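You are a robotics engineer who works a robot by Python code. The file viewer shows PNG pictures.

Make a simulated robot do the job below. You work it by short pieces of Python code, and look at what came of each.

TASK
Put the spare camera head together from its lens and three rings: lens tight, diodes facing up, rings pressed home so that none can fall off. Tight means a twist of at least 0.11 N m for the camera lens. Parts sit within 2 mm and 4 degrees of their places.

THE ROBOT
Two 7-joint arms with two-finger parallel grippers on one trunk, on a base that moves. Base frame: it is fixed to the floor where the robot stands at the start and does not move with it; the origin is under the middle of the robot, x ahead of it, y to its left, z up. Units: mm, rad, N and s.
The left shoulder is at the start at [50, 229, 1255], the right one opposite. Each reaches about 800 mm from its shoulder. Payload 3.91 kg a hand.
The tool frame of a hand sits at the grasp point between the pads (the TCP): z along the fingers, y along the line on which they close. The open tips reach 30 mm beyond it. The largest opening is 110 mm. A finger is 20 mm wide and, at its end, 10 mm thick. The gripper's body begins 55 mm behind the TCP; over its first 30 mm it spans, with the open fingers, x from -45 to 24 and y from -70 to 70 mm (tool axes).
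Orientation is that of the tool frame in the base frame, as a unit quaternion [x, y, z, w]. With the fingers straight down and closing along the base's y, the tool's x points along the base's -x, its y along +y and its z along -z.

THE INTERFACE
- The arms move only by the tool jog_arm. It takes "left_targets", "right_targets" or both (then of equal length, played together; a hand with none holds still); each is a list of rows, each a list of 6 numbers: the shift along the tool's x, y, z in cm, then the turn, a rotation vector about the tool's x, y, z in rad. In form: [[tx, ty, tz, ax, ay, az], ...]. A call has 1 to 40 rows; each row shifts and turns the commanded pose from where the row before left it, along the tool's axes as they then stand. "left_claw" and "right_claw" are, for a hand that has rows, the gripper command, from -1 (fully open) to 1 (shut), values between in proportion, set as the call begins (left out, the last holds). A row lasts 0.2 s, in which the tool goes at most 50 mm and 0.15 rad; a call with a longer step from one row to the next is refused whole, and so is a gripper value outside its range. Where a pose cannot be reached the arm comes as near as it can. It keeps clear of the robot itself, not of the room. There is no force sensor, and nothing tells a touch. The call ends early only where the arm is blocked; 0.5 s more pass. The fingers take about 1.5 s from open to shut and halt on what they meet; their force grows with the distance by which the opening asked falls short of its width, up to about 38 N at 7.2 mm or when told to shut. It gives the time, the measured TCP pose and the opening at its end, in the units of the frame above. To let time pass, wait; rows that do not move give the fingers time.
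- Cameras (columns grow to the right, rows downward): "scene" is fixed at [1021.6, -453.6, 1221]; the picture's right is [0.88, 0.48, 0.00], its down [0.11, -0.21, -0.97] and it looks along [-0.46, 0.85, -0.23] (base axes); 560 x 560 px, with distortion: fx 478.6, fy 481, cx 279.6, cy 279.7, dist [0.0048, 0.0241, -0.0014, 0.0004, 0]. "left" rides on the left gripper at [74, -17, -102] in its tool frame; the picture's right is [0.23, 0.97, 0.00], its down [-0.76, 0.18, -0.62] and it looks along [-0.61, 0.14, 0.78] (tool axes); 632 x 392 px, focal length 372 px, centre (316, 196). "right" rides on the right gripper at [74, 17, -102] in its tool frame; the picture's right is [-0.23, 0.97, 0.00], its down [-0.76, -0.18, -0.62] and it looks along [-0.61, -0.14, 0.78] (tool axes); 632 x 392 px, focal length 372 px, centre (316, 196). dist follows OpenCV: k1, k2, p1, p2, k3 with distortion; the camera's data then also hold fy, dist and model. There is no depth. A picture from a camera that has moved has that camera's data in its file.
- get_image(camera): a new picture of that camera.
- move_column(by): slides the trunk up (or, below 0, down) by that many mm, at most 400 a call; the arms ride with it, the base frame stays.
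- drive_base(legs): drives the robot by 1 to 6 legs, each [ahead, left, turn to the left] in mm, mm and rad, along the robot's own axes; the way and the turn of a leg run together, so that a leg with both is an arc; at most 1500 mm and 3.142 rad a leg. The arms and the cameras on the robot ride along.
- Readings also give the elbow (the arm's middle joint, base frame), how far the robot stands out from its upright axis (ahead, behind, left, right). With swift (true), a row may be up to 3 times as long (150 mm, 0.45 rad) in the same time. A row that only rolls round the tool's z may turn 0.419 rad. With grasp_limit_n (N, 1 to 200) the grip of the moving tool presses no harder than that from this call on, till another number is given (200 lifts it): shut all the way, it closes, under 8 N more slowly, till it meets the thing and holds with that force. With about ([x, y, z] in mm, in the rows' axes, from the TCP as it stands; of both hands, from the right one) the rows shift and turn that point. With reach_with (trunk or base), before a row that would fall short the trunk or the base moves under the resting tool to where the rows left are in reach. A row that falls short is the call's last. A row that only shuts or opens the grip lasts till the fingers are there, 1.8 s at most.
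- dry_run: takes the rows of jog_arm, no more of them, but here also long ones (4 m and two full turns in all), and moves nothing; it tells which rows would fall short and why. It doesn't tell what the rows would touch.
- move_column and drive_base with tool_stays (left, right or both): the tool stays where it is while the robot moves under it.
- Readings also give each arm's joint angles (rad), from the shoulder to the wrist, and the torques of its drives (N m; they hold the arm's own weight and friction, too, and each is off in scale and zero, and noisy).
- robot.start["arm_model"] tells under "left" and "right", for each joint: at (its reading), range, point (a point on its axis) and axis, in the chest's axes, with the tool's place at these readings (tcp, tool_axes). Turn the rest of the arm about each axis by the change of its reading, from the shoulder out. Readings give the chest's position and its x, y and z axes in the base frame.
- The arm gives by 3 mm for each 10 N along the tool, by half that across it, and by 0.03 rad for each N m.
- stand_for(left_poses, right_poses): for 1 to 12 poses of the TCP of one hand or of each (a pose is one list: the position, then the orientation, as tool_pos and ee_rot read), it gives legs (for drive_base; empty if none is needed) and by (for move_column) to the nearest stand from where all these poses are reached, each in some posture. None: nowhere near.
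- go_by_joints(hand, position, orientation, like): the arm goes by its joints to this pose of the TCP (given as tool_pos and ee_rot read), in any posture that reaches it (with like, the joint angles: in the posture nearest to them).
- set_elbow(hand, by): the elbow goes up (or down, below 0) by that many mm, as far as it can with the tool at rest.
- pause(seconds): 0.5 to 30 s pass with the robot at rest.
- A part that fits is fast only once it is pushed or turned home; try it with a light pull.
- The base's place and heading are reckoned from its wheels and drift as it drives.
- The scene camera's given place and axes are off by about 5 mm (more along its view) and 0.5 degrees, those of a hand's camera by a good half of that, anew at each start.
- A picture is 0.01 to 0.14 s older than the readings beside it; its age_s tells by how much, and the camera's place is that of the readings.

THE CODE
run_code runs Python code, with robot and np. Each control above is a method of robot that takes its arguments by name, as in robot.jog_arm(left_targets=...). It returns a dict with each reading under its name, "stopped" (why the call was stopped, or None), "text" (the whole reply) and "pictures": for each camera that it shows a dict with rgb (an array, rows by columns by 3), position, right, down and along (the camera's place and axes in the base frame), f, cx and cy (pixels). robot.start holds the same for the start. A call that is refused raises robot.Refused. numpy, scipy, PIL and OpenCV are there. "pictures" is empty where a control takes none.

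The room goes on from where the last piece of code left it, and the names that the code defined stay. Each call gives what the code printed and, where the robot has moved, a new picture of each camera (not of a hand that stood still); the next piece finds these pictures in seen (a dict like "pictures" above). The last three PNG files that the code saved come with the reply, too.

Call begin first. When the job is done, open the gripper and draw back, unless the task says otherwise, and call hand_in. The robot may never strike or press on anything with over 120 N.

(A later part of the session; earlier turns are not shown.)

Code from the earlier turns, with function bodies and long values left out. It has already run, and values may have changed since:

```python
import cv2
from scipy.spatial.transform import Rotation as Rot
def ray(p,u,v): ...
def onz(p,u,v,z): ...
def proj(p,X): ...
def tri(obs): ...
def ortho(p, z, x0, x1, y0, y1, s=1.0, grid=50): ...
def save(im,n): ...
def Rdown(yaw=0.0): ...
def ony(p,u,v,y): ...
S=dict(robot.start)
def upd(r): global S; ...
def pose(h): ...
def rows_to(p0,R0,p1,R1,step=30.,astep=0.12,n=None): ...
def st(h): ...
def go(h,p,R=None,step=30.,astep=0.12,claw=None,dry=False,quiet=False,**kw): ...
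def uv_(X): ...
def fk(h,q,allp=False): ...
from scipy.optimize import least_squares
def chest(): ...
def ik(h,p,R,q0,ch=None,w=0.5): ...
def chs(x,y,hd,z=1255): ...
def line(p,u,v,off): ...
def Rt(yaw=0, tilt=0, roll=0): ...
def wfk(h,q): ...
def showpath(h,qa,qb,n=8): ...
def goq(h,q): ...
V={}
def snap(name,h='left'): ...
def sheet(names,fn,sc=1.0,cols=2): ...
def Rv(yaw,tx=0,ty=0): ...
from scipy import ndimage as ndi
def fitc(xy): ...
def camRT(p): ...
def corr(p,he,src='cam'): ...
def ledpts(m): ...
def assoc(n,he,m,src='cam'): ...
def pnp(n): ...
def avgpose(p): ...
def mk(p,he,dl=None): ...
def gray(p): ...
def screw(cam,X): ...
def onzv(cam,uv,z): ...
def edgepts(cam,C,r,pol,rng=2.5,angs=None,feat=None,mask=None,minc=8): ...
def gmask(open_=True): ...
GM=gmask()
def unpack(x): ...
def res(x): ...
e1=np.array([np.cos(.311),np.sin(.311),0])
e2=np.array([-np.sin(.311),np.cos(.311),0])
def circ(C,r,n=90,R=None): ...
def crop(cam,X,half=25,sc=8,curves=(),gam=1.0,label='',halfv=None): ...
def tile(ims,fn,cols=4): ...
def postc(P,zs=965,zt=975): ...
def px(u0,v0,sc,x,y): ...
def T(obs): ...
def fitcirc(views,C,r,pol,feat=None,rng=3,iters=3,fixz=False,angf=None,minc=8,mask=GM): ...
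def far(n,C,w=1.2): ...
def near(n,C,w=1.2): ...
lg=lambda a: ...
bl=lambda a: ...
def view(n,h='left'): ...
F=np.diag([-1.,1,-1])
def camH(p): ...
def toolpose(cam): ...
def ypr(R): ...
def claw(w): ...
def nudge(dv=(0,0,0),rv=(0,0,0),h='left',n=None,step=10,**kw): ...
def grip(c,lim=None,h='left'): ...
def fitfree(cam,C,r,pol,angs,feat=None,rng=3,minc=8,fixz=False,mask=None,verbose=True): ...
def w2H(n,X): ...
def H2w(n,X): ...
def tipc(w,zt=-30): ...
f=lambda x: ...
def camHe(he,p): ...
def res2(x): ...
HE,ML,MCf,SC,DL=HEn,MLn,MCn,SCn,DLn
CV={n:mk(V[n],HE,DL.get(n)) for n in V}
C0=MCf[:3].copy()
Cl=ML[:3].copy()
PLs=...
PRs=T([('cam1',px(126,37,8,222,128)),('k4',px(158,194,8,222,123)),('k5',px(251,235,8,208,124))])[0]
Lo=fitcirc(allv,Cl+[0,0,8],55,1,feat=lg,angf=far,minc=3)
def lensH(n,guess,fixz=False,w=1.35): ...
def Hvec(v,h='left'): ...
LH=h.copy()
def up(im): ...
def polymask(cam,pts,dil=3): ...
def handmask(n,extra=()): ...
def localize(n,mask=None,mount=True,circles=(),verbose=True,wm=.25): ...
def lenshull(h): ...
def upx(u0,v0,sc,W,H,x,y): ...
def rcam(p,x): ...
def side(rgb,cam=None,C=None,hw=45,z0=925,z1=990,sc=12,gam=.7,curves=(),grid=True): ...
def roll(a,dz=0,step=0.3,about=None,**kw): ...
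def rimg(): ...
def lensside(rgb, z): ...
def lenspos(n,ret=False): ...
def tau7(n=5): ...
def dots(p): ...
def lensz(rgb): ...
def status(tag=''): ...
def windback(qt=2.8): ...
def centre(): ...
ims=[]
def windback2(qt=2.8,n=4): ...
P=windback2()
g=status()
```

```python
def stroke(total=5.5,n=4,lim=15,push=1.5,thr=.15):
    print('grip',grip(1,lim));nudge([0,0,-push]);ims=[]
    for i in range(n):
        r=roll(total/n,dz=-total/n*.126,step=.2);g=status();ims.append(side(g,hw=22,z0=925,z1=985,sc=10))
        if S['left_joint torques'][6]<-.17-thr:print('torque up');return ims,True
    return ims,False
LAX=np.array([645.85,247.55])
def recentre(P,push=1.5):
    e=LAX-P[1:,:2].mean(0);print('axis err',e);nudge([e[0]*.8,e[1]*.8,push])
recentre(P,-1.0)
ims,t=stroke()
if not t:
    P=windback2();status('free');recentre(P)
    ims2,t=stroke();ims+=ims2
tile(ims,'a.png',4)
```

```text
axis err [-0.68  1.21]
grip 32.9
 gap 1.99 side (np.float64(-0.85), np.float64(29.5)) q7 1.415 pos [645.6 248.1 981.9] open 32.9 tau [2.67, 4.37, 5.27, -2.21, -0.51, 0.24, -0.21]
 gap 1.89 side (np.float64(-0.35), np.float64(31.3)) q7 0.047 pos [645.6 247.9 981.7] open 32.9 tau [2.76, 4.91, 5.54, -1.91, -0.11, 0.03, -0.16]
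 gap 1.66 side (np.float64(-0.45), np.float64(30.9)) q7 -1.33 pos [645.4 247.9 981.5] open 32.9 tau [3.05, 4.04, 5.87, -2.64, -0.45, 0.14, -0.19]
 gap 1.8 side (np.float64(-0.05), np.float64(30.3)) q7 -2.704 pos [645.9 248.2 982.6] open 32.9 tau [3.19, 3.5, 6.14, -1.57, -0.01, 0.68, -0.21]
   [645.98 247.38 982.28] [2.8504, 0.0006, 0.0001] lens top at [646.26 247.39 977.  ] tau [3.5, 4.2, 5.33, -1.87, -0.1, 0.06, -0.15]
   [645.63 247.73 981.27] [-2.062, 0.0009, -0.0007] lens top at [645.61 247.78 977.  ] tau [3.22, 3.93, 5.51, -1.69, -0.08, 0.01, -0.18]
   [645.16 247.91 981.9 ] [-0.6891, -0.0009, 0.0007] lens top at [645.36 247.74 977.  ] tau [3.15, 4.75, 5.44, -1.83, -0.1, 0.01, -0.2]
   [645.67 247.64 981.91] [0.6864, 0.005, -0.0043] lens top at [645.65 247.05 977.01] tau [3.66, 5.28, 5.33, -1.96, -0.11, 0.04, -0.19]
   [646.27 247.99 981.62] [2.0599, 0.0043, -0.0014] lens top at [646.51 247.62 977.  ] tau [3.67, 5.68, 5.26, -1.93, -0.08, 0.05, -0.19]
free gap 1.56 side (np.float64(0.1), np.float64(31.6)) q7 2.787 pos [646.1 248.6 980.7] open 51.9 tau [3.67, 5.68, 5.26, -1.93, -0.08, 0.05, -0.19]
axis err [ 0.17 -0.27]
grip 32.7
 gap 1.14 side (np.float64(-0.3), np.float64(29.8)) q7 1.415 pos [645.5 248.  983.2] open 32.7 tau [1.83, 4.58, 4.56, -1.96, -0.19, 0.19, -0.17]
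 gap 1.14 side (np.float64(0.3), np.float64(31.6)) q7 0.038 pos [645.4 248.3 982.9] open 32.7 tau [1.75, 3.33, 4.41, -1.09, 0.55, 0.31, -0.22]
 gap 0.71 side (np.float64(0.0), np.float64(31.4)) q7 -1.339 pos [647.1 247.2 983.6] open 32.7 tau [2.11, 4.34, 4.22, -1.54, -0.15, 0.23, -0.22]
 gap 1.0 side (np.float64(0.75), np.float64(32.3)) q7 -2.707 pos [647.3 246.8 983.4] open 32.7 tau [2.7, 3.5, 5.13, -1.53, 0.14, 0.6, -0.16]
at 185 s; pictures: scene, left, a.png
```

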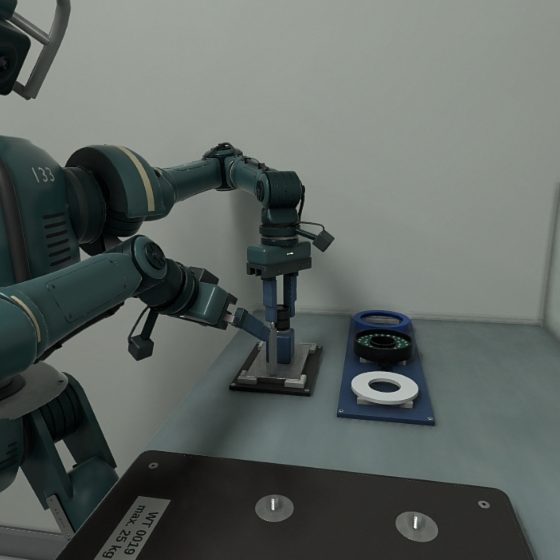

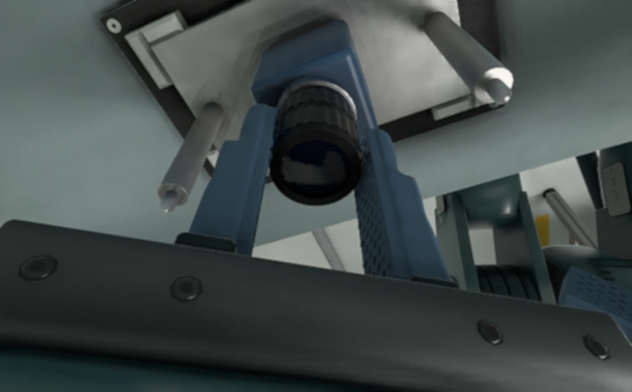

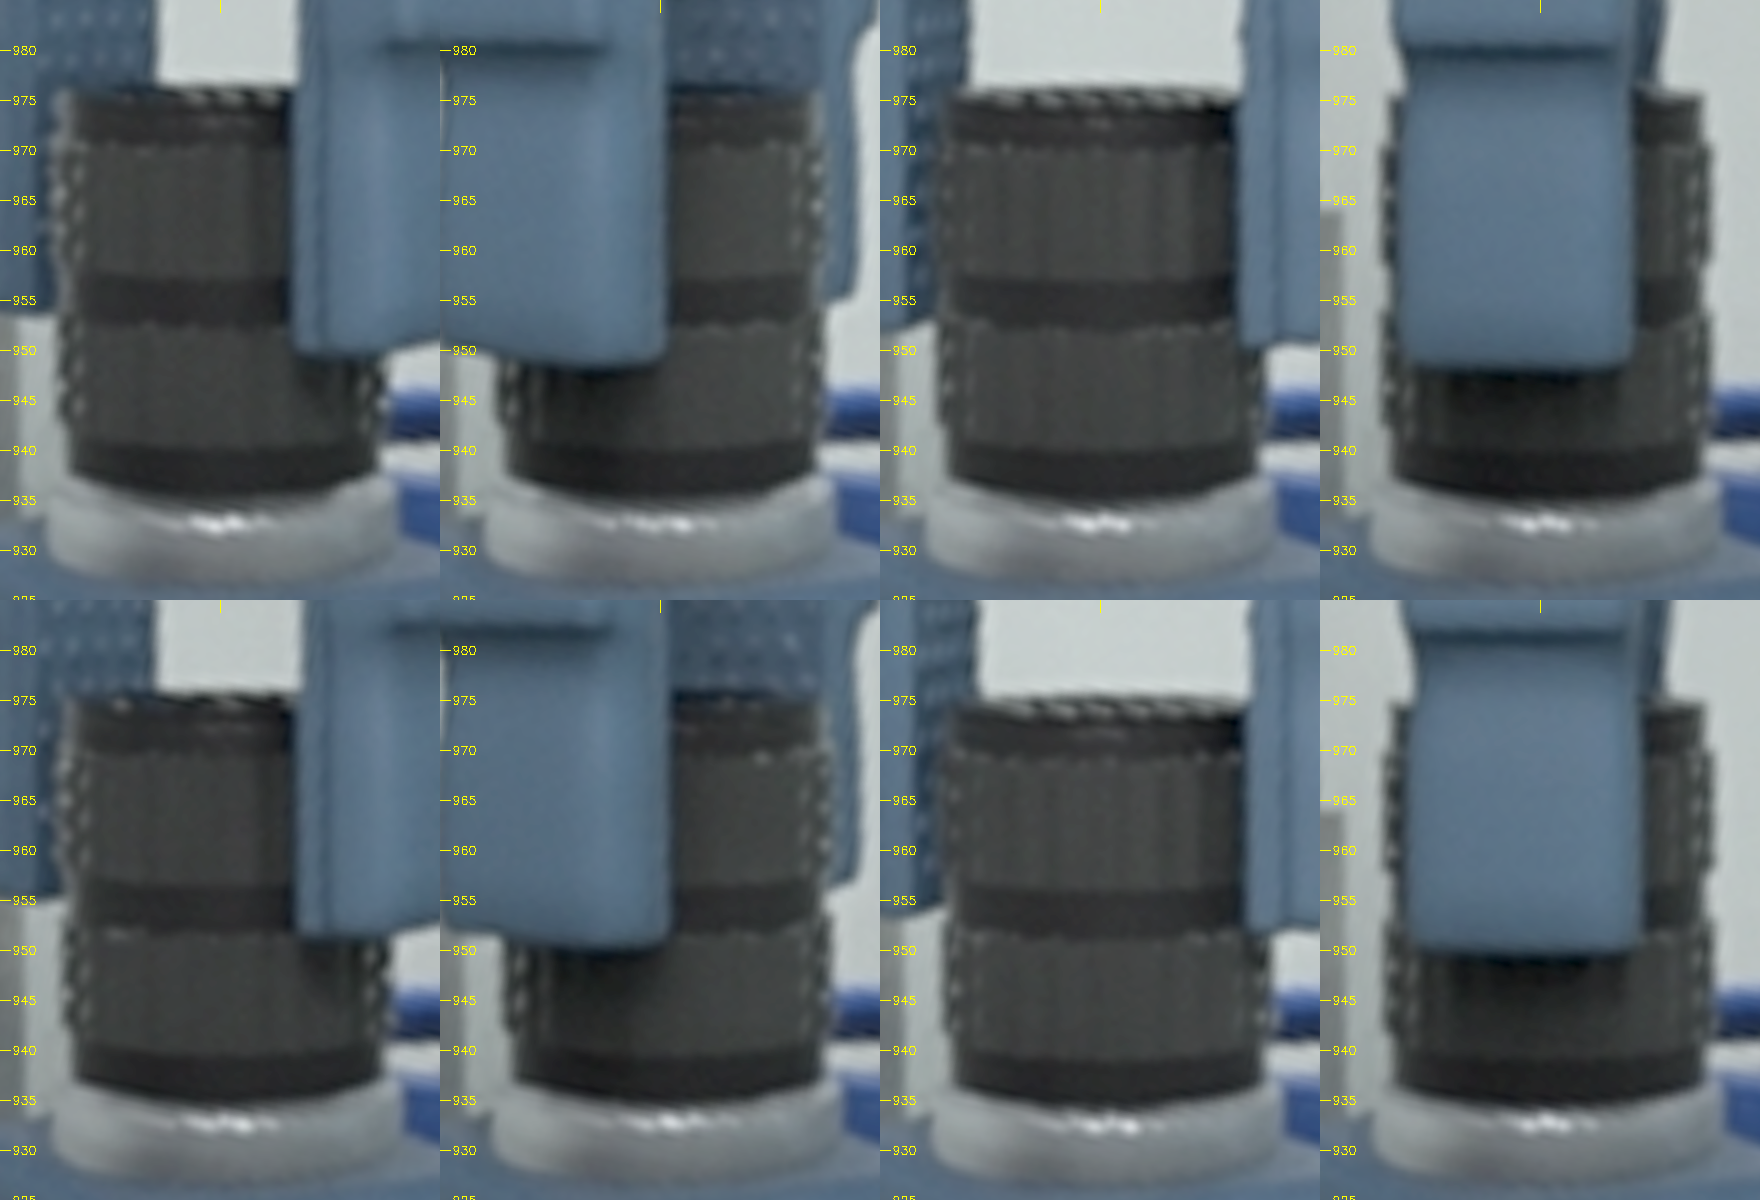

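```python
P=windback2();status('free');recentre(P,0.5)
print('idle',tau7(4))
def knurl(rgb):
    c=camH(V['w']);a=np.pi-.23+np.linspace(-.9,.9,240);out=[]
    for z in np.arange(-22,-14,1.):
        w=proj(c,np.c_[16.5*np.cos(a),16.5*np.sin(a),0*a+z]);out.append(ndi.map_coordinates(rgb.astype(float).mean(2),[w[:,1],w[:,0]],order=1))
    return np.mean(out,0)
def limg():return robot.get_image(camera='left')['pictures']['left']['rgb']
print('grip',grip(1,9));nudge([0,0,-1.2]);K=[knurl(limg())];log=[]
for i in range(18):
    r=roll(.3,dz=-.038,step=.15);t=S['left_joint torques'][6];t2=upd(robot.pause(seconds=.5))['left_joint torques'][6];K.append(knurl(limg()))
    print(i,'q7',S['left_joint angles'][6],'tau',t,t2,'gap',lensz(rimg()),S['left_opening'])
    if (t+t2)/2<-.31:break
K=np.array(K);Kn=K-ndi.gaussian_filter1d(K,14,axis=1);Kn/=Kn.std(1,keepdims=True)
save(cv2.resize(np.clip(128+50*Kn,0,255).astype(np.uint8),None,fx=4,fy=20,interpolation=cv2.INTER_NEAREST),'a.png')
```

```text
[646.81 247.26 981.99] [2.8457, -0.0001, 0.0009] lens top at [647.64 247.47 977.  ] tau [3.33, 5.15, 5.34, -1.76, -0.08, 0.04, -0.17]
   [646.63 247.29 981.89] [-2.0591, -0.0001, 0.0016] lens top at [646.97 246.72 977.  ] tau [3.18, 4.79, 5.44, -1.87, -0.11, 0.03, -0.17]
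   [646.89 246.99 982.15] [-0.6867, 0.0021, -0.0008] lens top at [645.51 247.97 977.  ] tau [3.39, 4.52, 5.38, -1.86, -0.1, 0.0, -0.2]
   [646.02 246.66 981.56] [0.6968, 0.0008, 0.0019] lens top at [645.75 246.67 977.  ] tau [3.14, 5.24, 5.32, -1.85, -0.07, 0.06, -0.19]
   [647.51 246.97 981.33] [2.0718, -0.001, 0.0028] lens top at [647.19 246.86 977.  ] tau [3.63, 5.65, 5.46, -1.78, -0.12, 0.03, -0.17]
free gap 0.95 side (np.float64(0.3), np.float64(32.6)) q7 2.805 pos [646.7 246.8 981.4] open 51.6 tau [3.63, 5.65, 5.46, -1.78, -0.12, 0.03, -0.17]
axis err [-0.91  0.57]
idle [3.382, 5.363, 5.355, -1.865, -0.07, 0.085, -0.135]
grip 33.1
0 q7 2.498 tau -0.15 -0.15 gap 0.95 33.1
1 q7 2.196 tau -0.13 -0.17 gap 1.0 33.1
2 q7 1.895 tau -0.2 -0.17 gap 0.9 33.3
3 q7 1.59 tau -0.19 -0.17 gap 0.67 33.3
4 q7 1.29 tau -0.2 -0.16 gap 0.9 33.3
5 q7 1.004 tau -0.21 -0.12 gap 0.81 33.3
6 q7 0.703 tau -0.23 -0.19 gap 0.76 33.3
7 q7 0.4 tau -0.22 -0.06 gap 0.76 33.3
8 q7 0.103 tau -0.14 -0.07 gap 0.71 33.3
9 q7 -0.199 tau -0.19 -0.09 gap 0.71 33.3
10 q7 -0.501 tau -0.22 -0.16 gap 0.76 33.3
11 q7 -0.799 tau -0.19 -0.13 gap 0.71 33.3
12 q7 -1.1 tau -0.16 -0.1 gap 0.71 33.3
13 q7 -1.398 tau -0.16 -0.09 gap 0.76 33.3
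14 q7 -1.7 tau -0.18 -0.16 gap 0.81 33.3
15 q7 -1.997 tau -0.24 -0.14 gap 0.71 33.3
16 q7 -2.288 tau -0.29 -0.22 gap 0.81 33.1
17 q7 -2.595 tau -0.33 -0.2 gap 0.81 33.4
at 222 s; pictures: scene, left, a.png
```

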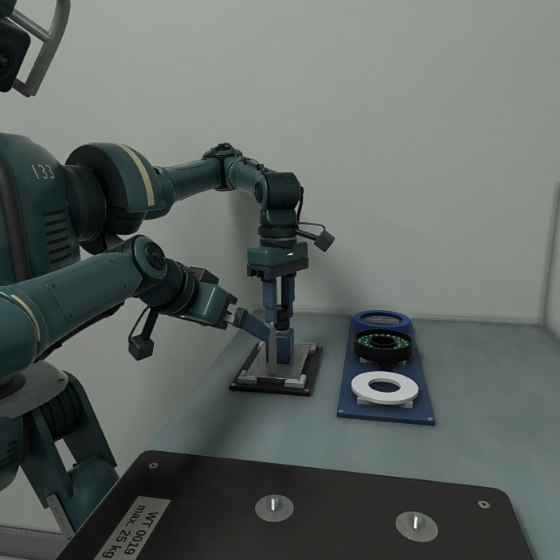

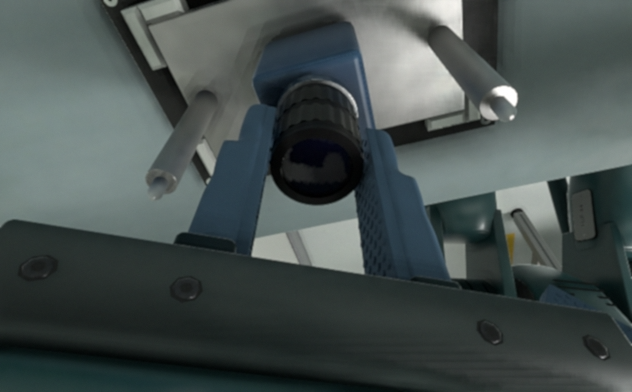

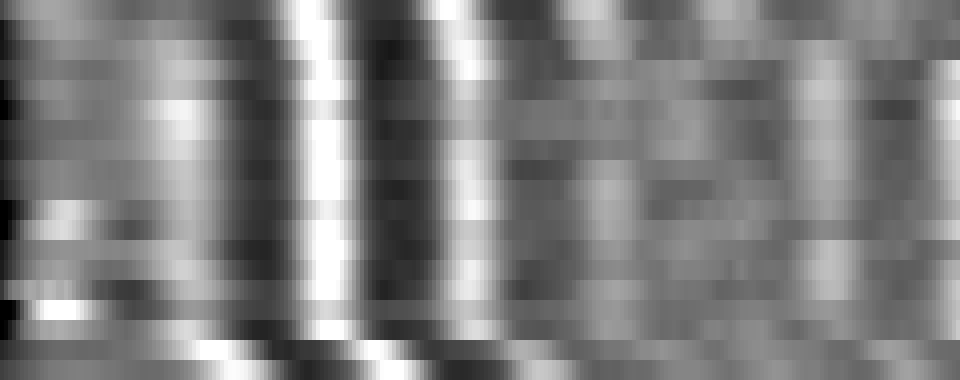

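```python
P=windback2(qt=1.05,n=3);g=status('free');recentre(P,0.5)
idle=tau7(8);print('idle',idle)
print('grip',grip(1,18));nudge([0,0,-1.2]);K=[knurl(limg())];print('gripped',tau7(3))
for i in range(8):
    r=roll(.03,step=.03);t=S['left_joint torques'][6];t2=tau7(3)[6];K.append(knurl(limg()))
    print(i,'q7',S['left_joint angles'][6],'tau',t,t2,'gap',lensz(rimg()),S['left_opening'])
    if t2<idle[6]-.2:break
K=np.array(K);Kn=K-ndi.gaussian_filter1d(K,14,axis=1);Kn/=Kn.std(1,keepdims=True)
save(cv2.resize(np.clip(128+50*Kn,0,255).astype(np.uint8),None,fx=4,fy=20,interpolation=cv2.INTER_NEAREST),'a.png')
save(side(g,hw=45,z0=915,z1=985,sc=12),'b.png')
```

```text
[644.6  248.54 981.15] [2.9559, 0.0033, -0.0003] lens top at [647.59 248.25 977.01] tau [3.1, 4.42, 5.45, -1.87, -0.08, 0.04, -0.16]
   [645.28 248.43 981.41] [-2.1146, 0.0033, -0.0007] lens top at [645.93 248.78 977.  ] tau [3.35, 4.46, 5.45, -1.85, -0.11, -0.01, -0.2]
   [645.43 247.9  981.48] [-0.8937, -0.0012, -0.0014] lens top at [644.24 246.36 977.  ] tau [3.16, 4.9, 5.26, -2.03, -0.09, 0.03, -0.22]
   [646.   248.1  981.34] [0.3177, -0.002, -0.0001] lens top at [644.25 246.41 977.  ] tau [3.33, 4.56, 5.46, -1.74, -0.06, 0.06, -0.2]
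free gap 0.71 side (np.float64(-0.9), np.float64(31.2)) q7 1.045 pos [645.2 248.  980.8] open 51.8 tau [3.33, 4.56, 5.46, -1.74, -0.06, 0.06, -0.2]
axis err [ 0.28 -0.59]
idle [3.174, 4.998, 5.465, -1.846, -0.06, 0.04, -0.151]
grip 32.7
gripped [2.64, 4.773, 4.813, -1.643, -0.067, 0.093, -0.15]
0 q7 1.028 tau -0.32 -0.27 gap 0.67 32.7
1 q7 1.0 tau -0.39 -0.34 gap 0.67 32.6
2 q7 0.967 tau -0.38 -0.34 gap 0.67 32.6
3 q7 0.941 tau -0.34 -0.347 gap 0.76 32.6
4 q7 0.904 tau -0.38 -0.343 gap 0.81 32.6
5 q7 0.874 tau -0.35 -0.34 gap 0.76 32.6
6 q7 0.841 tau -0.44 -0.4 gap 0.62 32.6
at 251 s; pictures: scene, left, a.png, b.png
```

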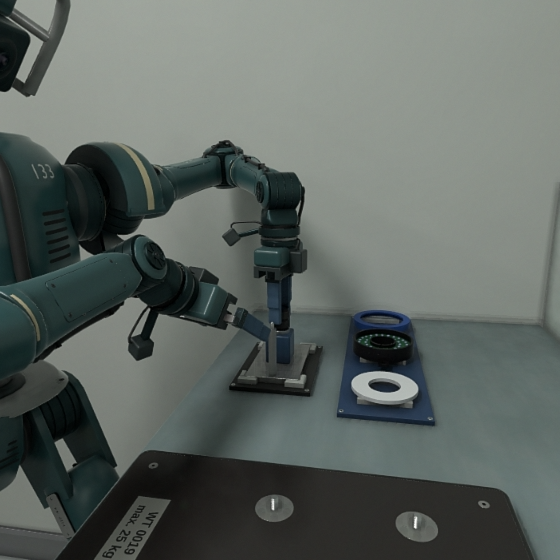

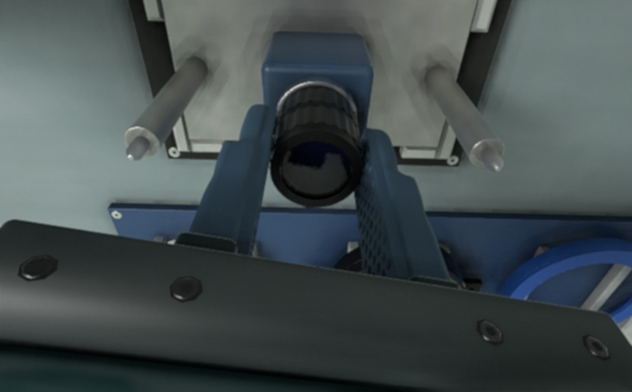

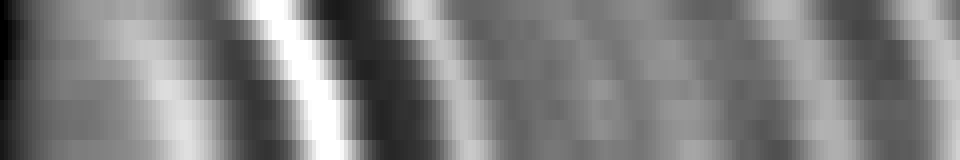

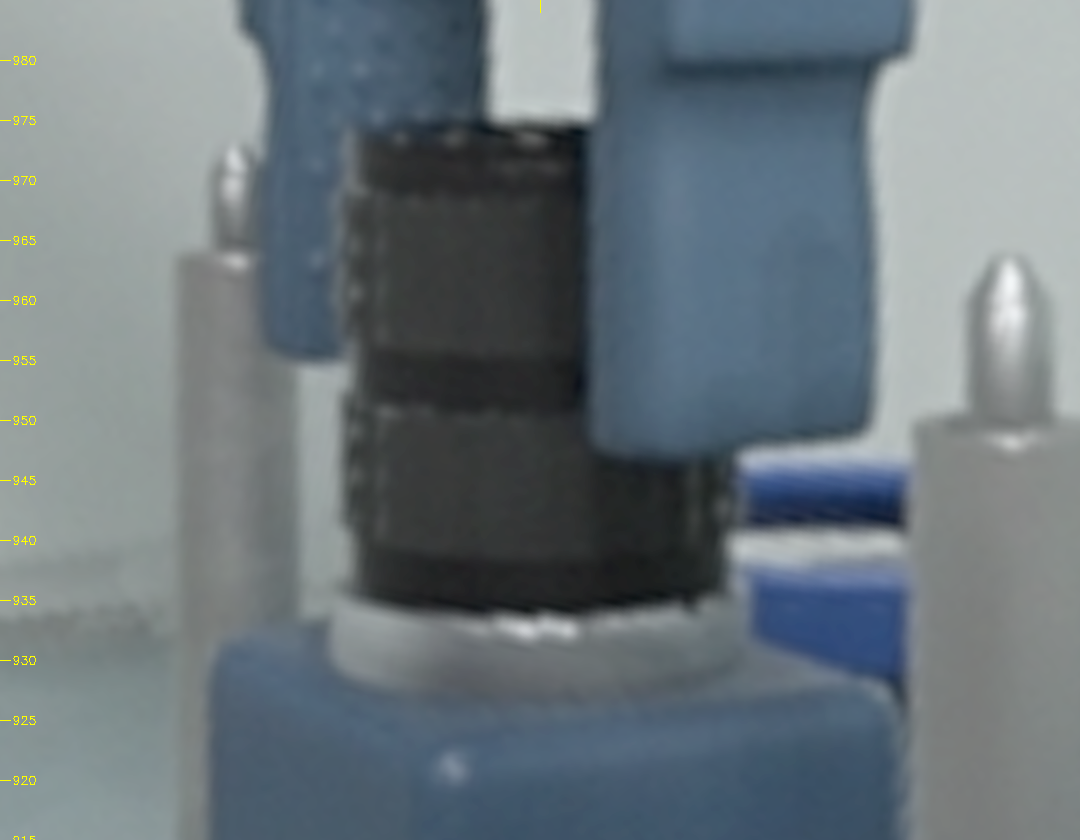

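```python
print(tau7(4))
grip(claw(60),200);nudge([0,0,50],step=15)
go('left',C0+e1*-8+[0,0,100],Rdown(0.31),claw=-1);upd(robot.pause(seconds=1));view('n0')
p,R=localize('n0',GM,mount=False)
def postc2(P):return [circ(P,6,24),circ(P+[0,0,7],3,12),np.array([P+[0,0,11.3]])]
tile([crop(CV['n0'],P+[0,0,5],25,10,postc2(P)) for P in(PRs,PLs)]+[crop(CV['n0'],C0+[0,0,30],50,5,[circ(C0+[0,0,37.6],16,40)],gam=.6)],'a.png',3)
```

```text
[2.585, 4.328, 4.73, -1.495, -0.018, 0.1, -0.387]
left t 256.6 [ 640.1  247.9 1036.9] ypr [0.315, 0.002, 0.0] open 110.0 q [0.836, 1.854, -0.677, 2.379, 1.833, -1.559, 1.031] tau [2.57, 4.15, 5.29, -2.92, -0.07, 0.04, -0.2] elb [400.2, 430.7, 1228.4]
  loc n0 [ 640.04  246.5  1037.48] [0.3148, 0.0019, 0.0006] pts 27 edges [] dl [ 0.06  0.01 -0.21] rms 0.33
at 258 s; pictures: scene, left, a.png
```

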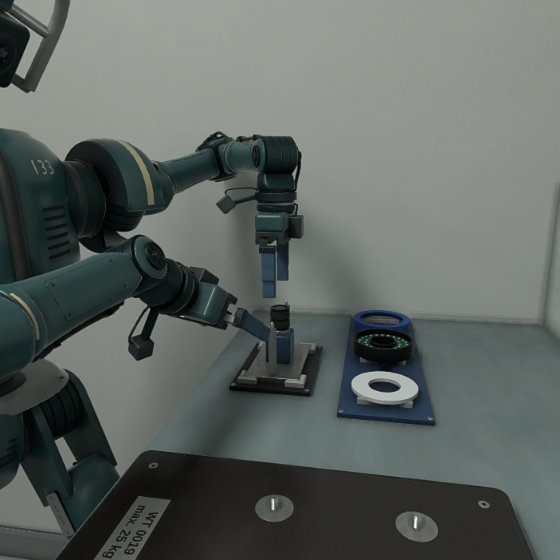

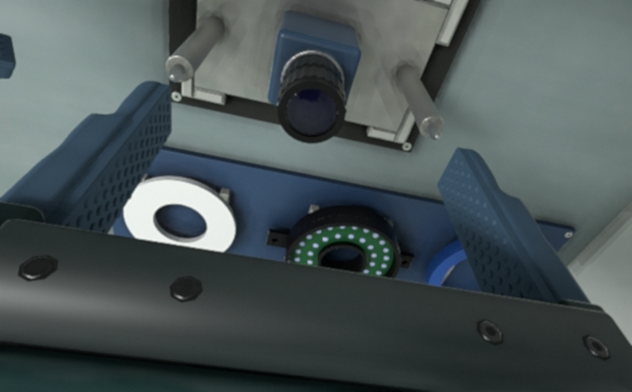

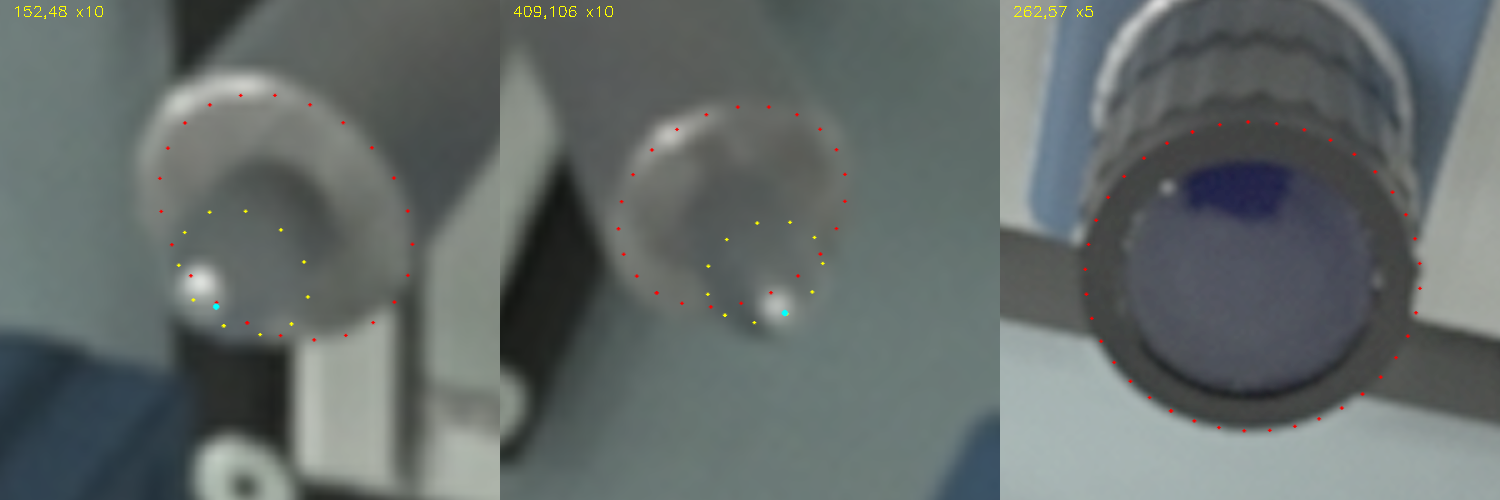

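```python
for i,(yaw,off) in enumerate([(-0.45,30),(1.1,30),(1.88,42)]):
    R=Rdown(yaw);go('left',C0+[0,0,95]+R.apply([off,0,0]),R,quiet=True,astep=.14);n='n%d'%(i+1);view(n);localize(n,GM,mount=False)
nv=['n0','n1','n2','n3']
Ltop=fitcirc(nv,C0+[0,0,37.6],16,1,angf=lambda n,C:far(n,C,1.35),feat=lg,minc=3,rng=2)
tile([crop(CV[n],P+[0,0,5],25,9,postc2(P),label=n) for P in(PRs,PLs) for n in nv],'a.png',4)
```

```text
loc n1 [ 617.78  260.79 1031.82] [-0.4508, -0.0005, -0.0026] pts 15 edges [] dl [ 0.37 -0.41  0.3 ] rms 0.46
  loc n2 [ 632.48  218.45 1032.9 ] [1.1024, -0.0026, -0.0036] pts 18 edges [] dl [-0.73 -0.65  0.07] rms 0.51
  loc n3 [ 657.48  206.73 1032.67] [1.8782, 0.0055, 0.003] pts 12 edges [] dl [ 0.38 -1.17 -0.29] rms 0.61
[645.86 247.72 974.84] 15.75 n 158 mad 0.19
at 266 s; pictures: scene, left, a.png
```

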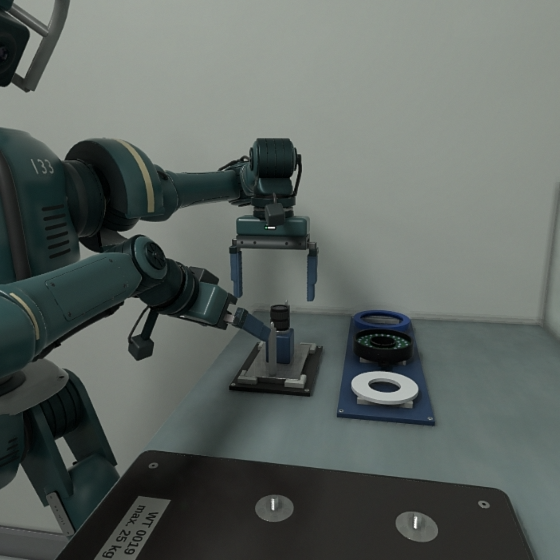

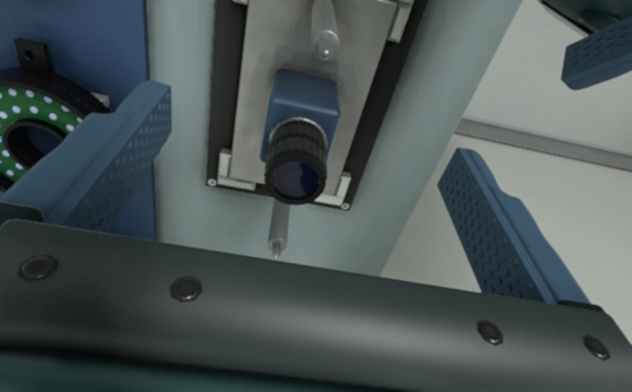

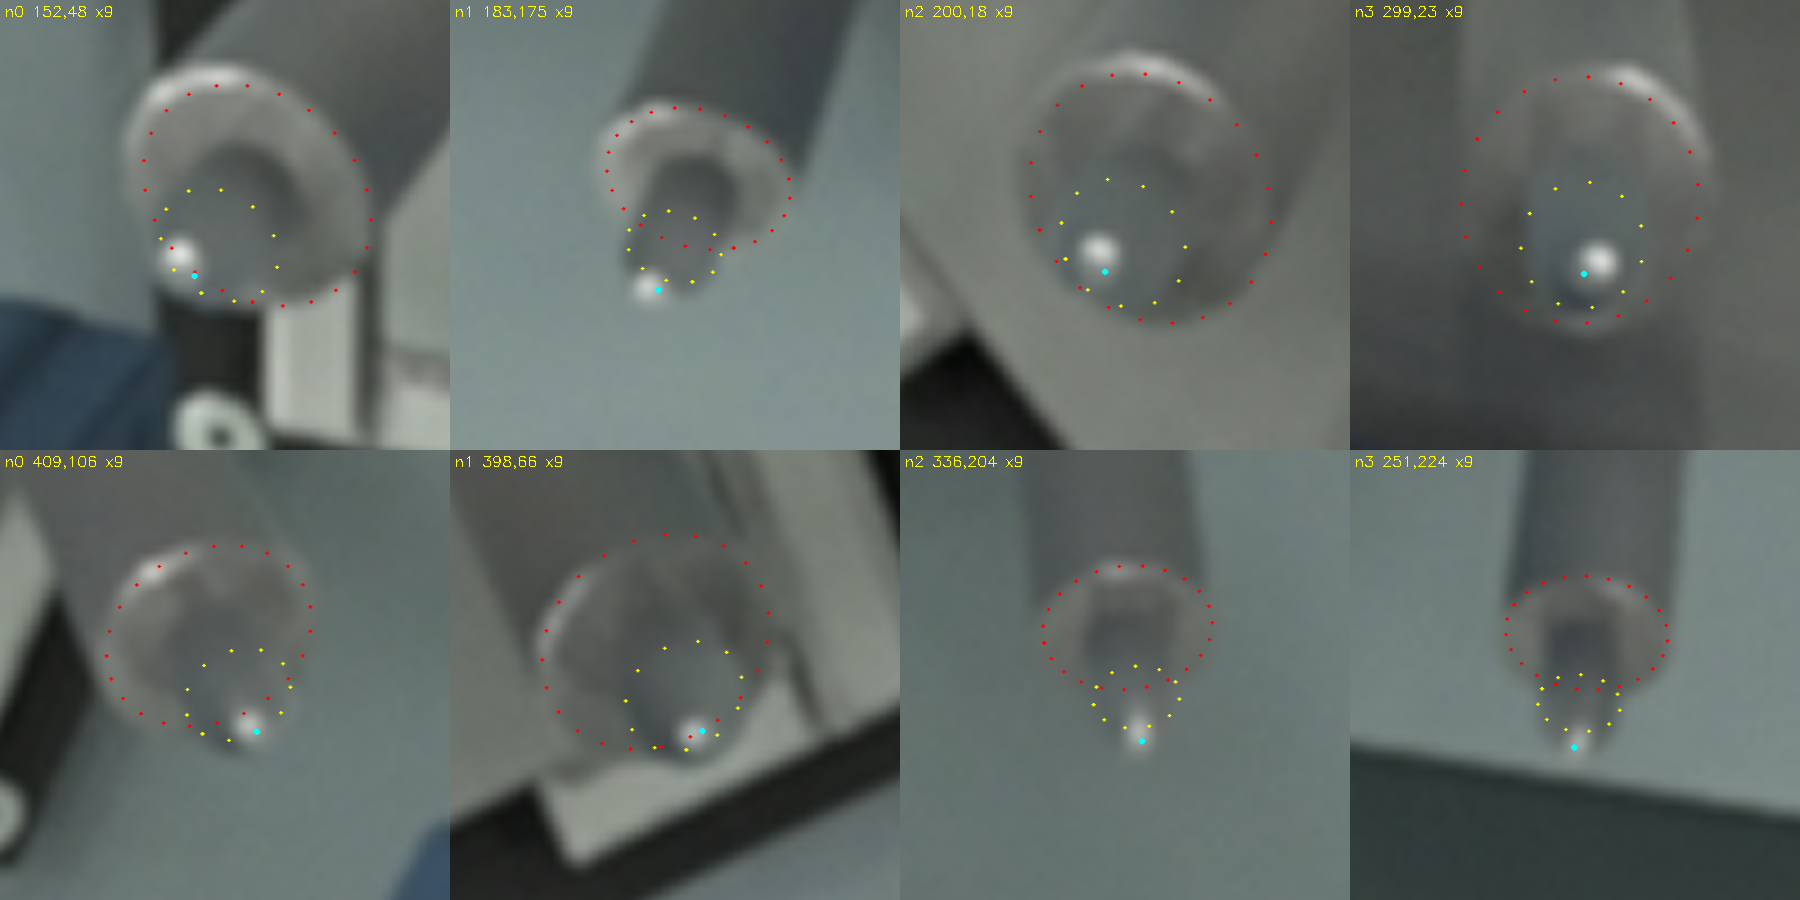

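```python
PRs=PRs+[-.3,-.2,0];C1=np.r_[Ltop[0][:2],0];LT=Ltop[0]
YR=0.311+np.pi/2
LC=np.r_[Lo[0][:2],Cl[2]]
tgt=LC-e2*36
go('left',[740,300,1030],Rdown(YR),quiet=True)
go('left',[tgt[0],tgt[1],950],Rdown(YR));view('e0');p,R=localize('e0',GM,mount=False);print(w2H('e0',LC))
h=w2H('e0',LC)
nudge(Hvec([h[0]-36,h[1],0])+[0,0,912-p[2]],rv=(Rdown(YR)*R.inv()).as_rotvec(),step=8);view('e1');p,R=localize('e1',GM,mount=False);print(w2H('e1',LC))
```

```text
left t 268.3 [807.4 333.7 952.1] ypr [1.887, -0.002, 0.001] open 110.0 q [0.754, 1.307, -0.667, 1.637, 1.384, -1.689, 2.218] tau [8.9, 6.48, 6.83, 0.06, -0.2, 0.12, -0.09] elb [521.1, 413.1, 1110.8]
  loc e0 [807.57 333.69 953.42] [1.8871, -0.0033, -0.0016] pts 40 edges [] dl [ 0.07  0.07 -0.1 ] rms 0.1
[ 37.56   0.04 -59.5 ]
  loc e1 [808.97 336.24 911.45] [1.8785, 0.0055, -0.0011] pts 30 edges [] dl [ 0.45 -0.58 -0.3 ] rms 0.27
[ 35.85   2.4  -17.21]
at 271 s; pictures: scene, left
```

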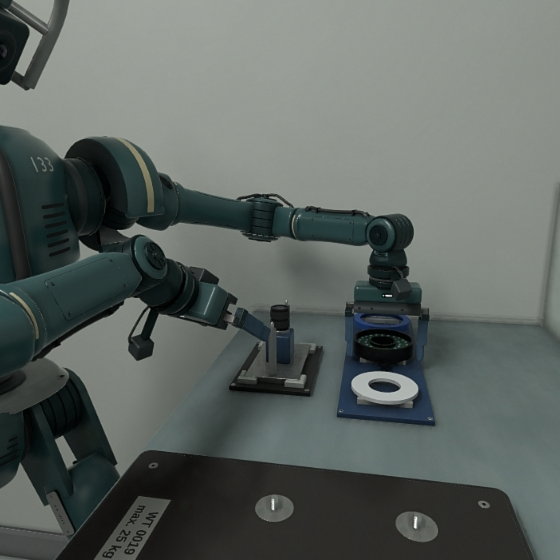

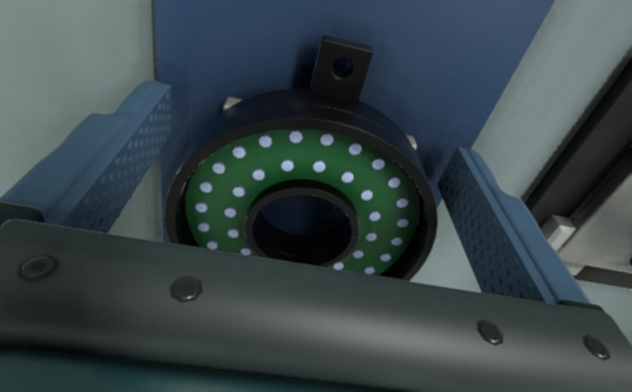

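```python
def ledH(n,C,yaw,verbose=True,thr=(8,3,2)):
    # full pose of the LED ring in the hand frame; yaw = ring's turn against its pose on the tray, in H axes
    c=camH(V[n]);d=dots(V[n]);M0=ledpts(np.r_[0,0,0,ML[3:]]);x=np.r_[C,0,0,yaw]
    def Rr(x):return Rot.from_rotvec([x[3],x[4],0])*Rot.from_euler('z',x[5])
    for t in thr:
        dd=np.linalg.norm(d[:,None]-proj(c,Rr(x).apply(M0)+x[:3])[None],axis=2);ok=dd.min(1)<t;j=dd.argmin(1)[ok]
        s=least_squares(lambda x:(proj(c,Rr(x).apply(M0[j])+x[:3])-d[ok]).ravel(),x,x_scale=[1,1,1,.02,.02,.02],loss='soft_l1',f_scale=.3);x=s.x
    if verbose:print('  ledH',x[:3],np.round(x[3:],4).tolist(),'n',ok.sum(),'rms',np.sqrt((s.fun**2).mean()).round(2))
    return x
h=w2H('e1',LC);ledH('e1',h,-YR)
for xt in(33,28,24,22):
    for k in range(3):
        nudge(Hvec([h[0]-xt,h[1]*(1 if abs(h[1])>.3 else 0),0]),step=2);view('e2');p,R=localize('e2',GM,mount=False);h=w2H('e2',LC);print(h)
        if abs(h[1])<.6 and abs(h[0]-xt)<1.3:break
    else:break
x=ledH('e2',h,-ypr(R)[0])
```

```text
ledH [ 35.72   2.4  -17.26] [0.0026, -0.0061, -1.8792] n 30 rms 0.17
  loc e2 [806.01 338.97 910.65] [1.8783, 0.0047, -0.0007] pts 30 edges [] dl [-0.36  0.28  0.09] rms 0.32
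[ 32.33   0.41 -16.46]
  loc e2 [803.87 343.04 910.83] [1.8789, 0.0048, -0.0014] pts 35 edges [] dl [ 0.22  0.01 -0.36] rms 0.22
[ 27.81  -0.4  -16.66]
  loc e2 [803.93 346.02 910.59] [1.8782, 0.006, -0.0006] pts 35 edges [] dl [ 0.48 -0.3   0.55] rms 0.39
[ 25.01   0.56 -16.4 ]
  loc e2 [802.22 349.1  910.7 ] [1.8777, 0.0055, -0.0003] pts 37 edges [] dl [ 0.15 -0.18 -0.39] rms 0.27
[ 21.54  -0.14 -16.54]
  ledH [ 21.35  -0.16 -16.51] [0.0016, -0.0067, -1.8795] n 37 rms 0.21
at 276 s; pictures: scene, left
```

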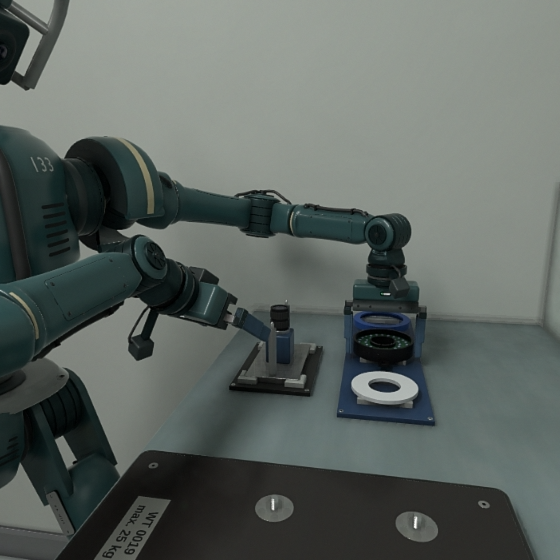

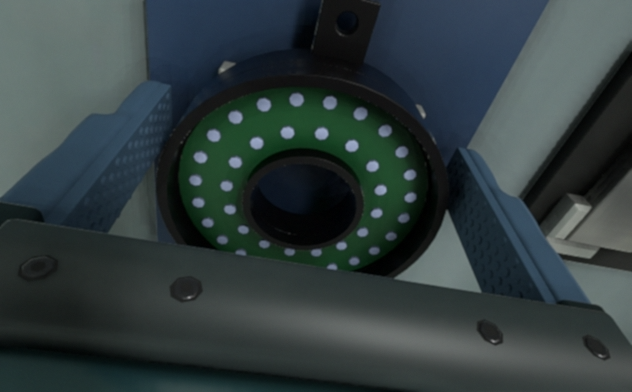

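```python
print('opening',grip(1,30));view('e3');x=ledH('e3',x[:3],x[5])
nudge([0,0,8],step=3);view('e4');x=ledH('e4',x[:3],x[5]);st('left')
upd(robot.pause(seconds=3));view('e5');x=ledH('e5',x[:3],x[5]);st('left')
```

```text
opening 105.0
  ledH [ 21.38   0.04 -16.55] [0.0008, -0.0069, -1.8807] n 37 rms 0.35
  ledH [ 21.38   0.04 -16.54] [0.0017, -0.0069, -1.8805] n 37 rms 0.27
left t 279.2 [800.6 351.5 918.8] ypr [1.879, 0.007, -0.0] open 105.0 q [0.656, 1.344, -0.677, 1.609, 1.396, -1.566, 2.161] tau [8.52, 7.9, 7.6, -0.24, -0.11, 0.05, -0.15] elb [507.5, 415.7, 1114.6]
  ledH [ 21.39   0.04 -16.56] [0.0013, -0.0065, -1.8804] n 35 rms 0.31
left t 282.7 [800.6 351.4 918.6] ypr [1.879, 0.007, -0.0] open 105.0 q [0.656, 1.344, -0.677, 1.609, 1.396, -1.566, 2.161] tau [8.57, 8.11, 7.51, 0.07, -0.12, 0.03, -0.16] elb [507.5, 415.7, 1114.6]
at 283 s; pictures: scene, left
```

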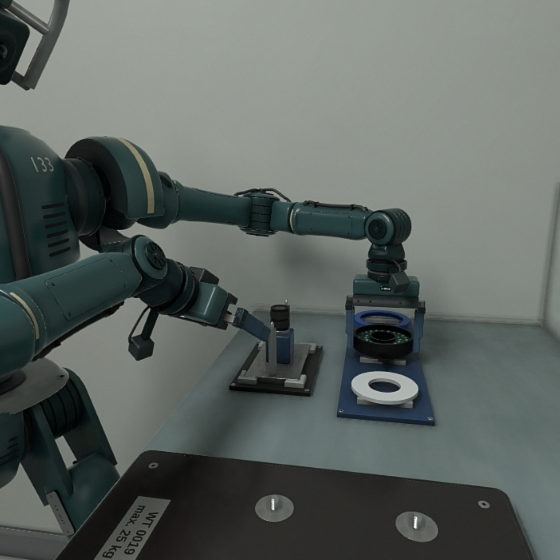

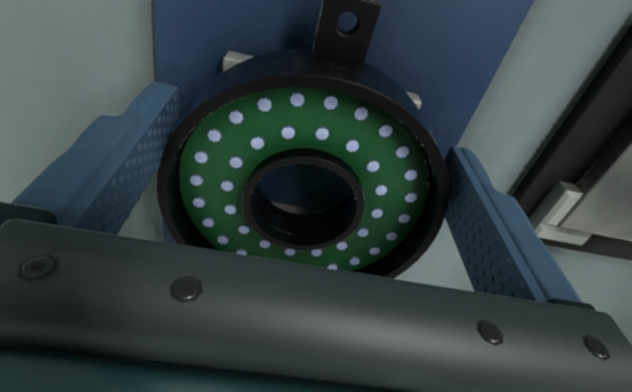

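```python
LEDTRAY=False;XL=x.copy()
def ringR(x):return Rot.from_rotvec([x[3],x[4],0])*Rot.from_euler('z',x[5])
Fr=Rot.from_matrix(F)
# tool rotation that leaves the ring level and turned by -0.001 against the tray
Rgoal=Rot.from_euler('z',-0.001)*ringR(XL).inv()*Fr.inv();print(ypr(Rgoal))
def tcp_for(cz):return np.array([LT[0],LT[1],cz+15.3])-Rgoal.apply(F@XL[:3])
p0=pose('left')[0]
go('left',[p0[0],p0[1],1030],Rgoal,step=15,quiet=True)
go('left',tcp_for(998),Rgoal,step=15,quiet=True)
r=go('left',tcp_for(985),Rgoal,step=8);view('e6');x=ledH('e6',XL[:3],XL[5]);g=rimg()
save(side(g,hw=75,z0=935,z1=1020,sc=11),'a.png')
```

```text
[ 1.88  0.01 -0.  ]
left t 288.4 [ 652.   227.  1015.8] ypr [1.88, 0.007, -0.0] open 105.0 q [0.717, 1.745, -0.621, 2.389, 1.738, -1.541, 2.691] tau [3.83, 5.86, 5.68, -2.13, -0.18, 0.11, -0.19] elb [431.6, 431.6, 1210.6]
  ledH [ 21.38   0.03 -16.58] [0.0001, -0.0056, -1.8805] n 37 rms 0.36
at 289 s; pictures: scene, left, a.png
```

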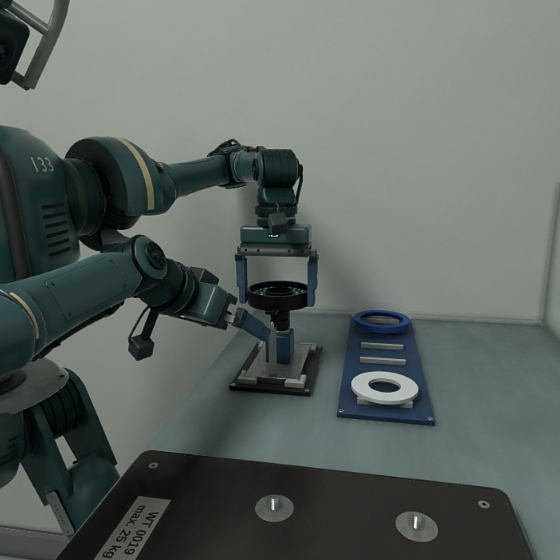

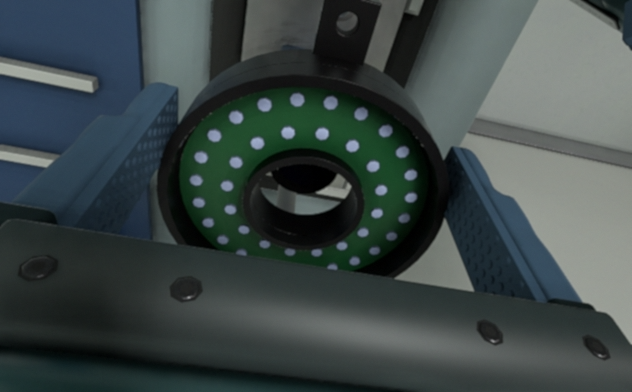

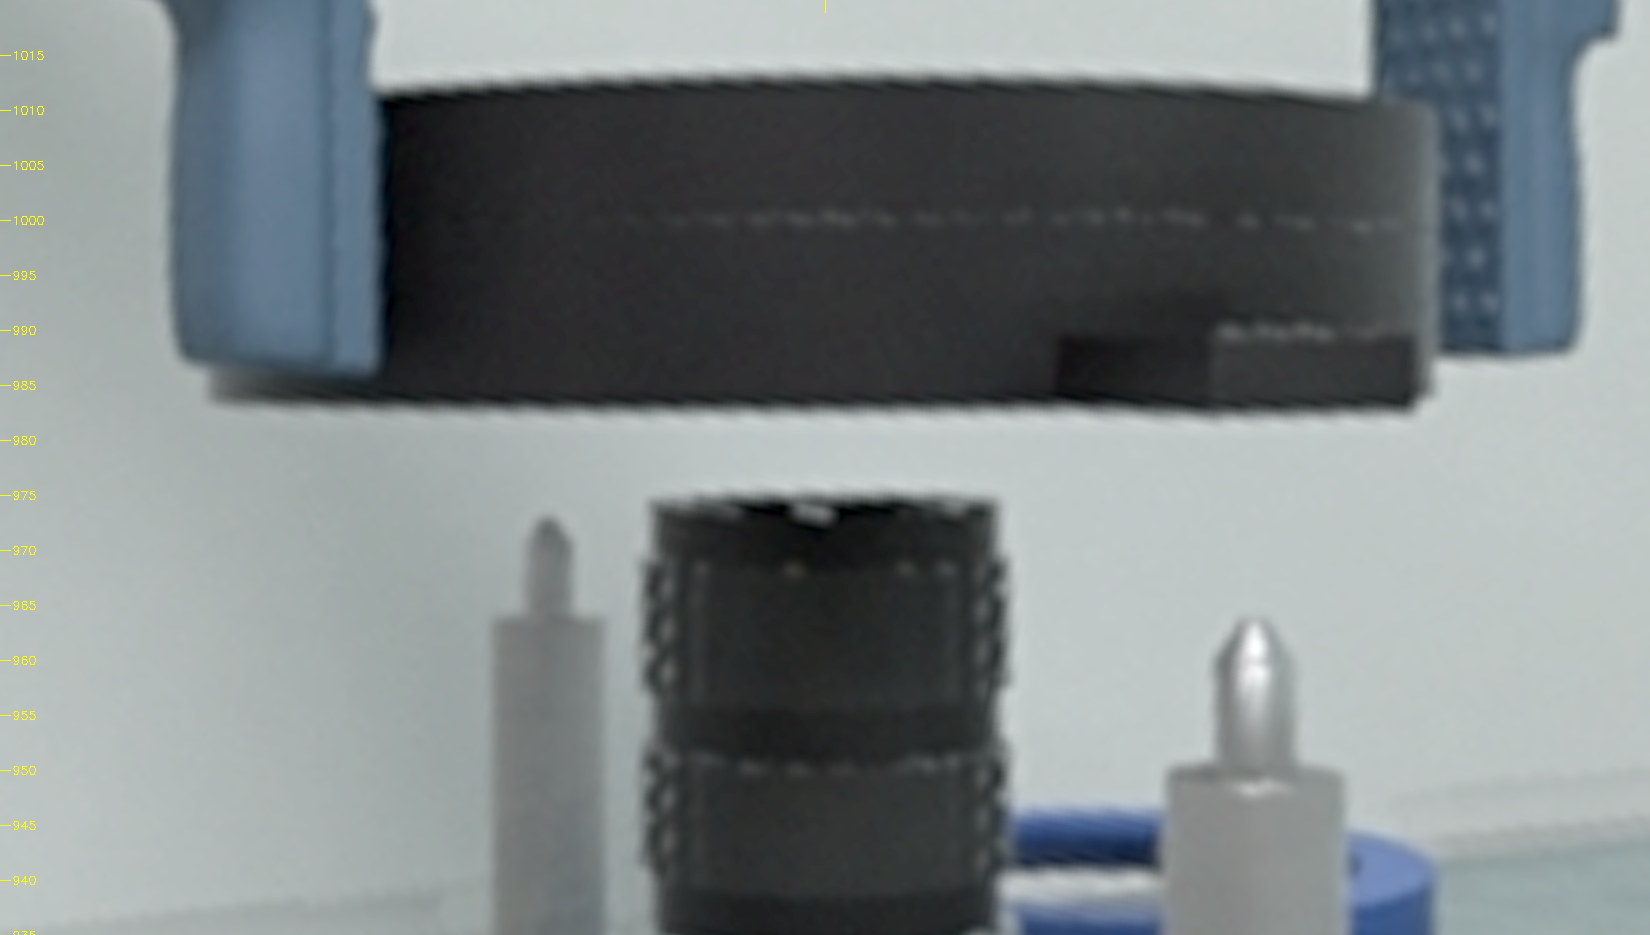

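```python
def ringpos(n,w=.8):
    view(n);x=ledH(n,XL[:3],XL[5],verbose=False)
    p,R=localize(n,None if False else gmask(False),mount=False,circles=[(LT,15.85,1,None,lambda c,C:np.arctan2(*(C-c['position'])[1::-1])+np.linspace(-w,w,30),10)],wm=.2)
    Rw=R*Fr*ringR(x);c=H2w(n,x[:3])+Rw.apply([0,0,-15.3]);g=rimg();V[n]['side']=g
    eR=c+Rw.apply(-66*np.array([-np.sin(.3098),np.cos(.3098),0]));eL=2*c-eR
    print('  ring bottom',c-[LT[0],LT[1],0],'rot',Rw.as_rotvec().round(4).tolist(),'earR-pin',eR-PRs,'earL-pin',eL-PLs,'x',x[:3],'tau',S['left_joint torques'])
    return c,Rw,eR,eL
SC0=dict(SC);SC={}
c,Rw,eR,eL=ringpos('e7',.7)
nudge([LT[0]-c[0],LT[1]-c[1],973-c[2]],step=4);c,Rw,eR,eL=ringpos('e8',.9)
def showring(n,c,eR):
    save(np.hstack([crop(CV[n],eR+[0,0,5],30,10,[circ(eR+[0,0,5],3.2,20),circ(eR,3.2,20),np.array([PRs+[0,0,11.3]])],gam=.6),crop(CV[n],LT,60,5,[circ(LT,15.85,40)],gam=.6)]),'b.png')
    save(side(V[n]['side'],hw=75,z0=935,z1=1005,sc=11,curves=[circ(c,55,120),circ(eR,3,16)]),'a.png')
showring('e8',c,eR)
```

```text
loc e7 [ 651.94  226.72 1017.03] [1.879, 0.0064, -0.0007] pts 0 edges [30] dl [-0.16  0.22  0.35] rms 1.7
  ring bottom [ -0.38  -0.8  985.1 ] rot [-0.0011, 0.0001, -0.0012] earR-pin [ 0.04 -0.78 26.89] earL-pin [-0.34 -0.82 27.05] x [ 21.33   0.04 -16.5 ] tau [4.18, 5.51, 5.76, -2.47, -0.07, 0.03, -0.14]
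  loc e8 [ 653.06  228.73 1004.24] [1.8796, 0.0061, -0.0011] pts 0 edges [30] dl [-0.14 -0.33 -0.31] rms 0.88
  ring bottom [  0.74   1.26 972.27] rot [-0.0004, -0.0009, -0.001] earR-pin [ 1.17  1.28 14.04] earL-pin [ 0.77  1.23 14.24] x [ 21.36   0.03 -16.54] tau [4.39, 6.24, 6.04, -2.07, -0.07, 0.01, -0.15]
at 291 s; pictures: scene, left, b.png, a.png
```

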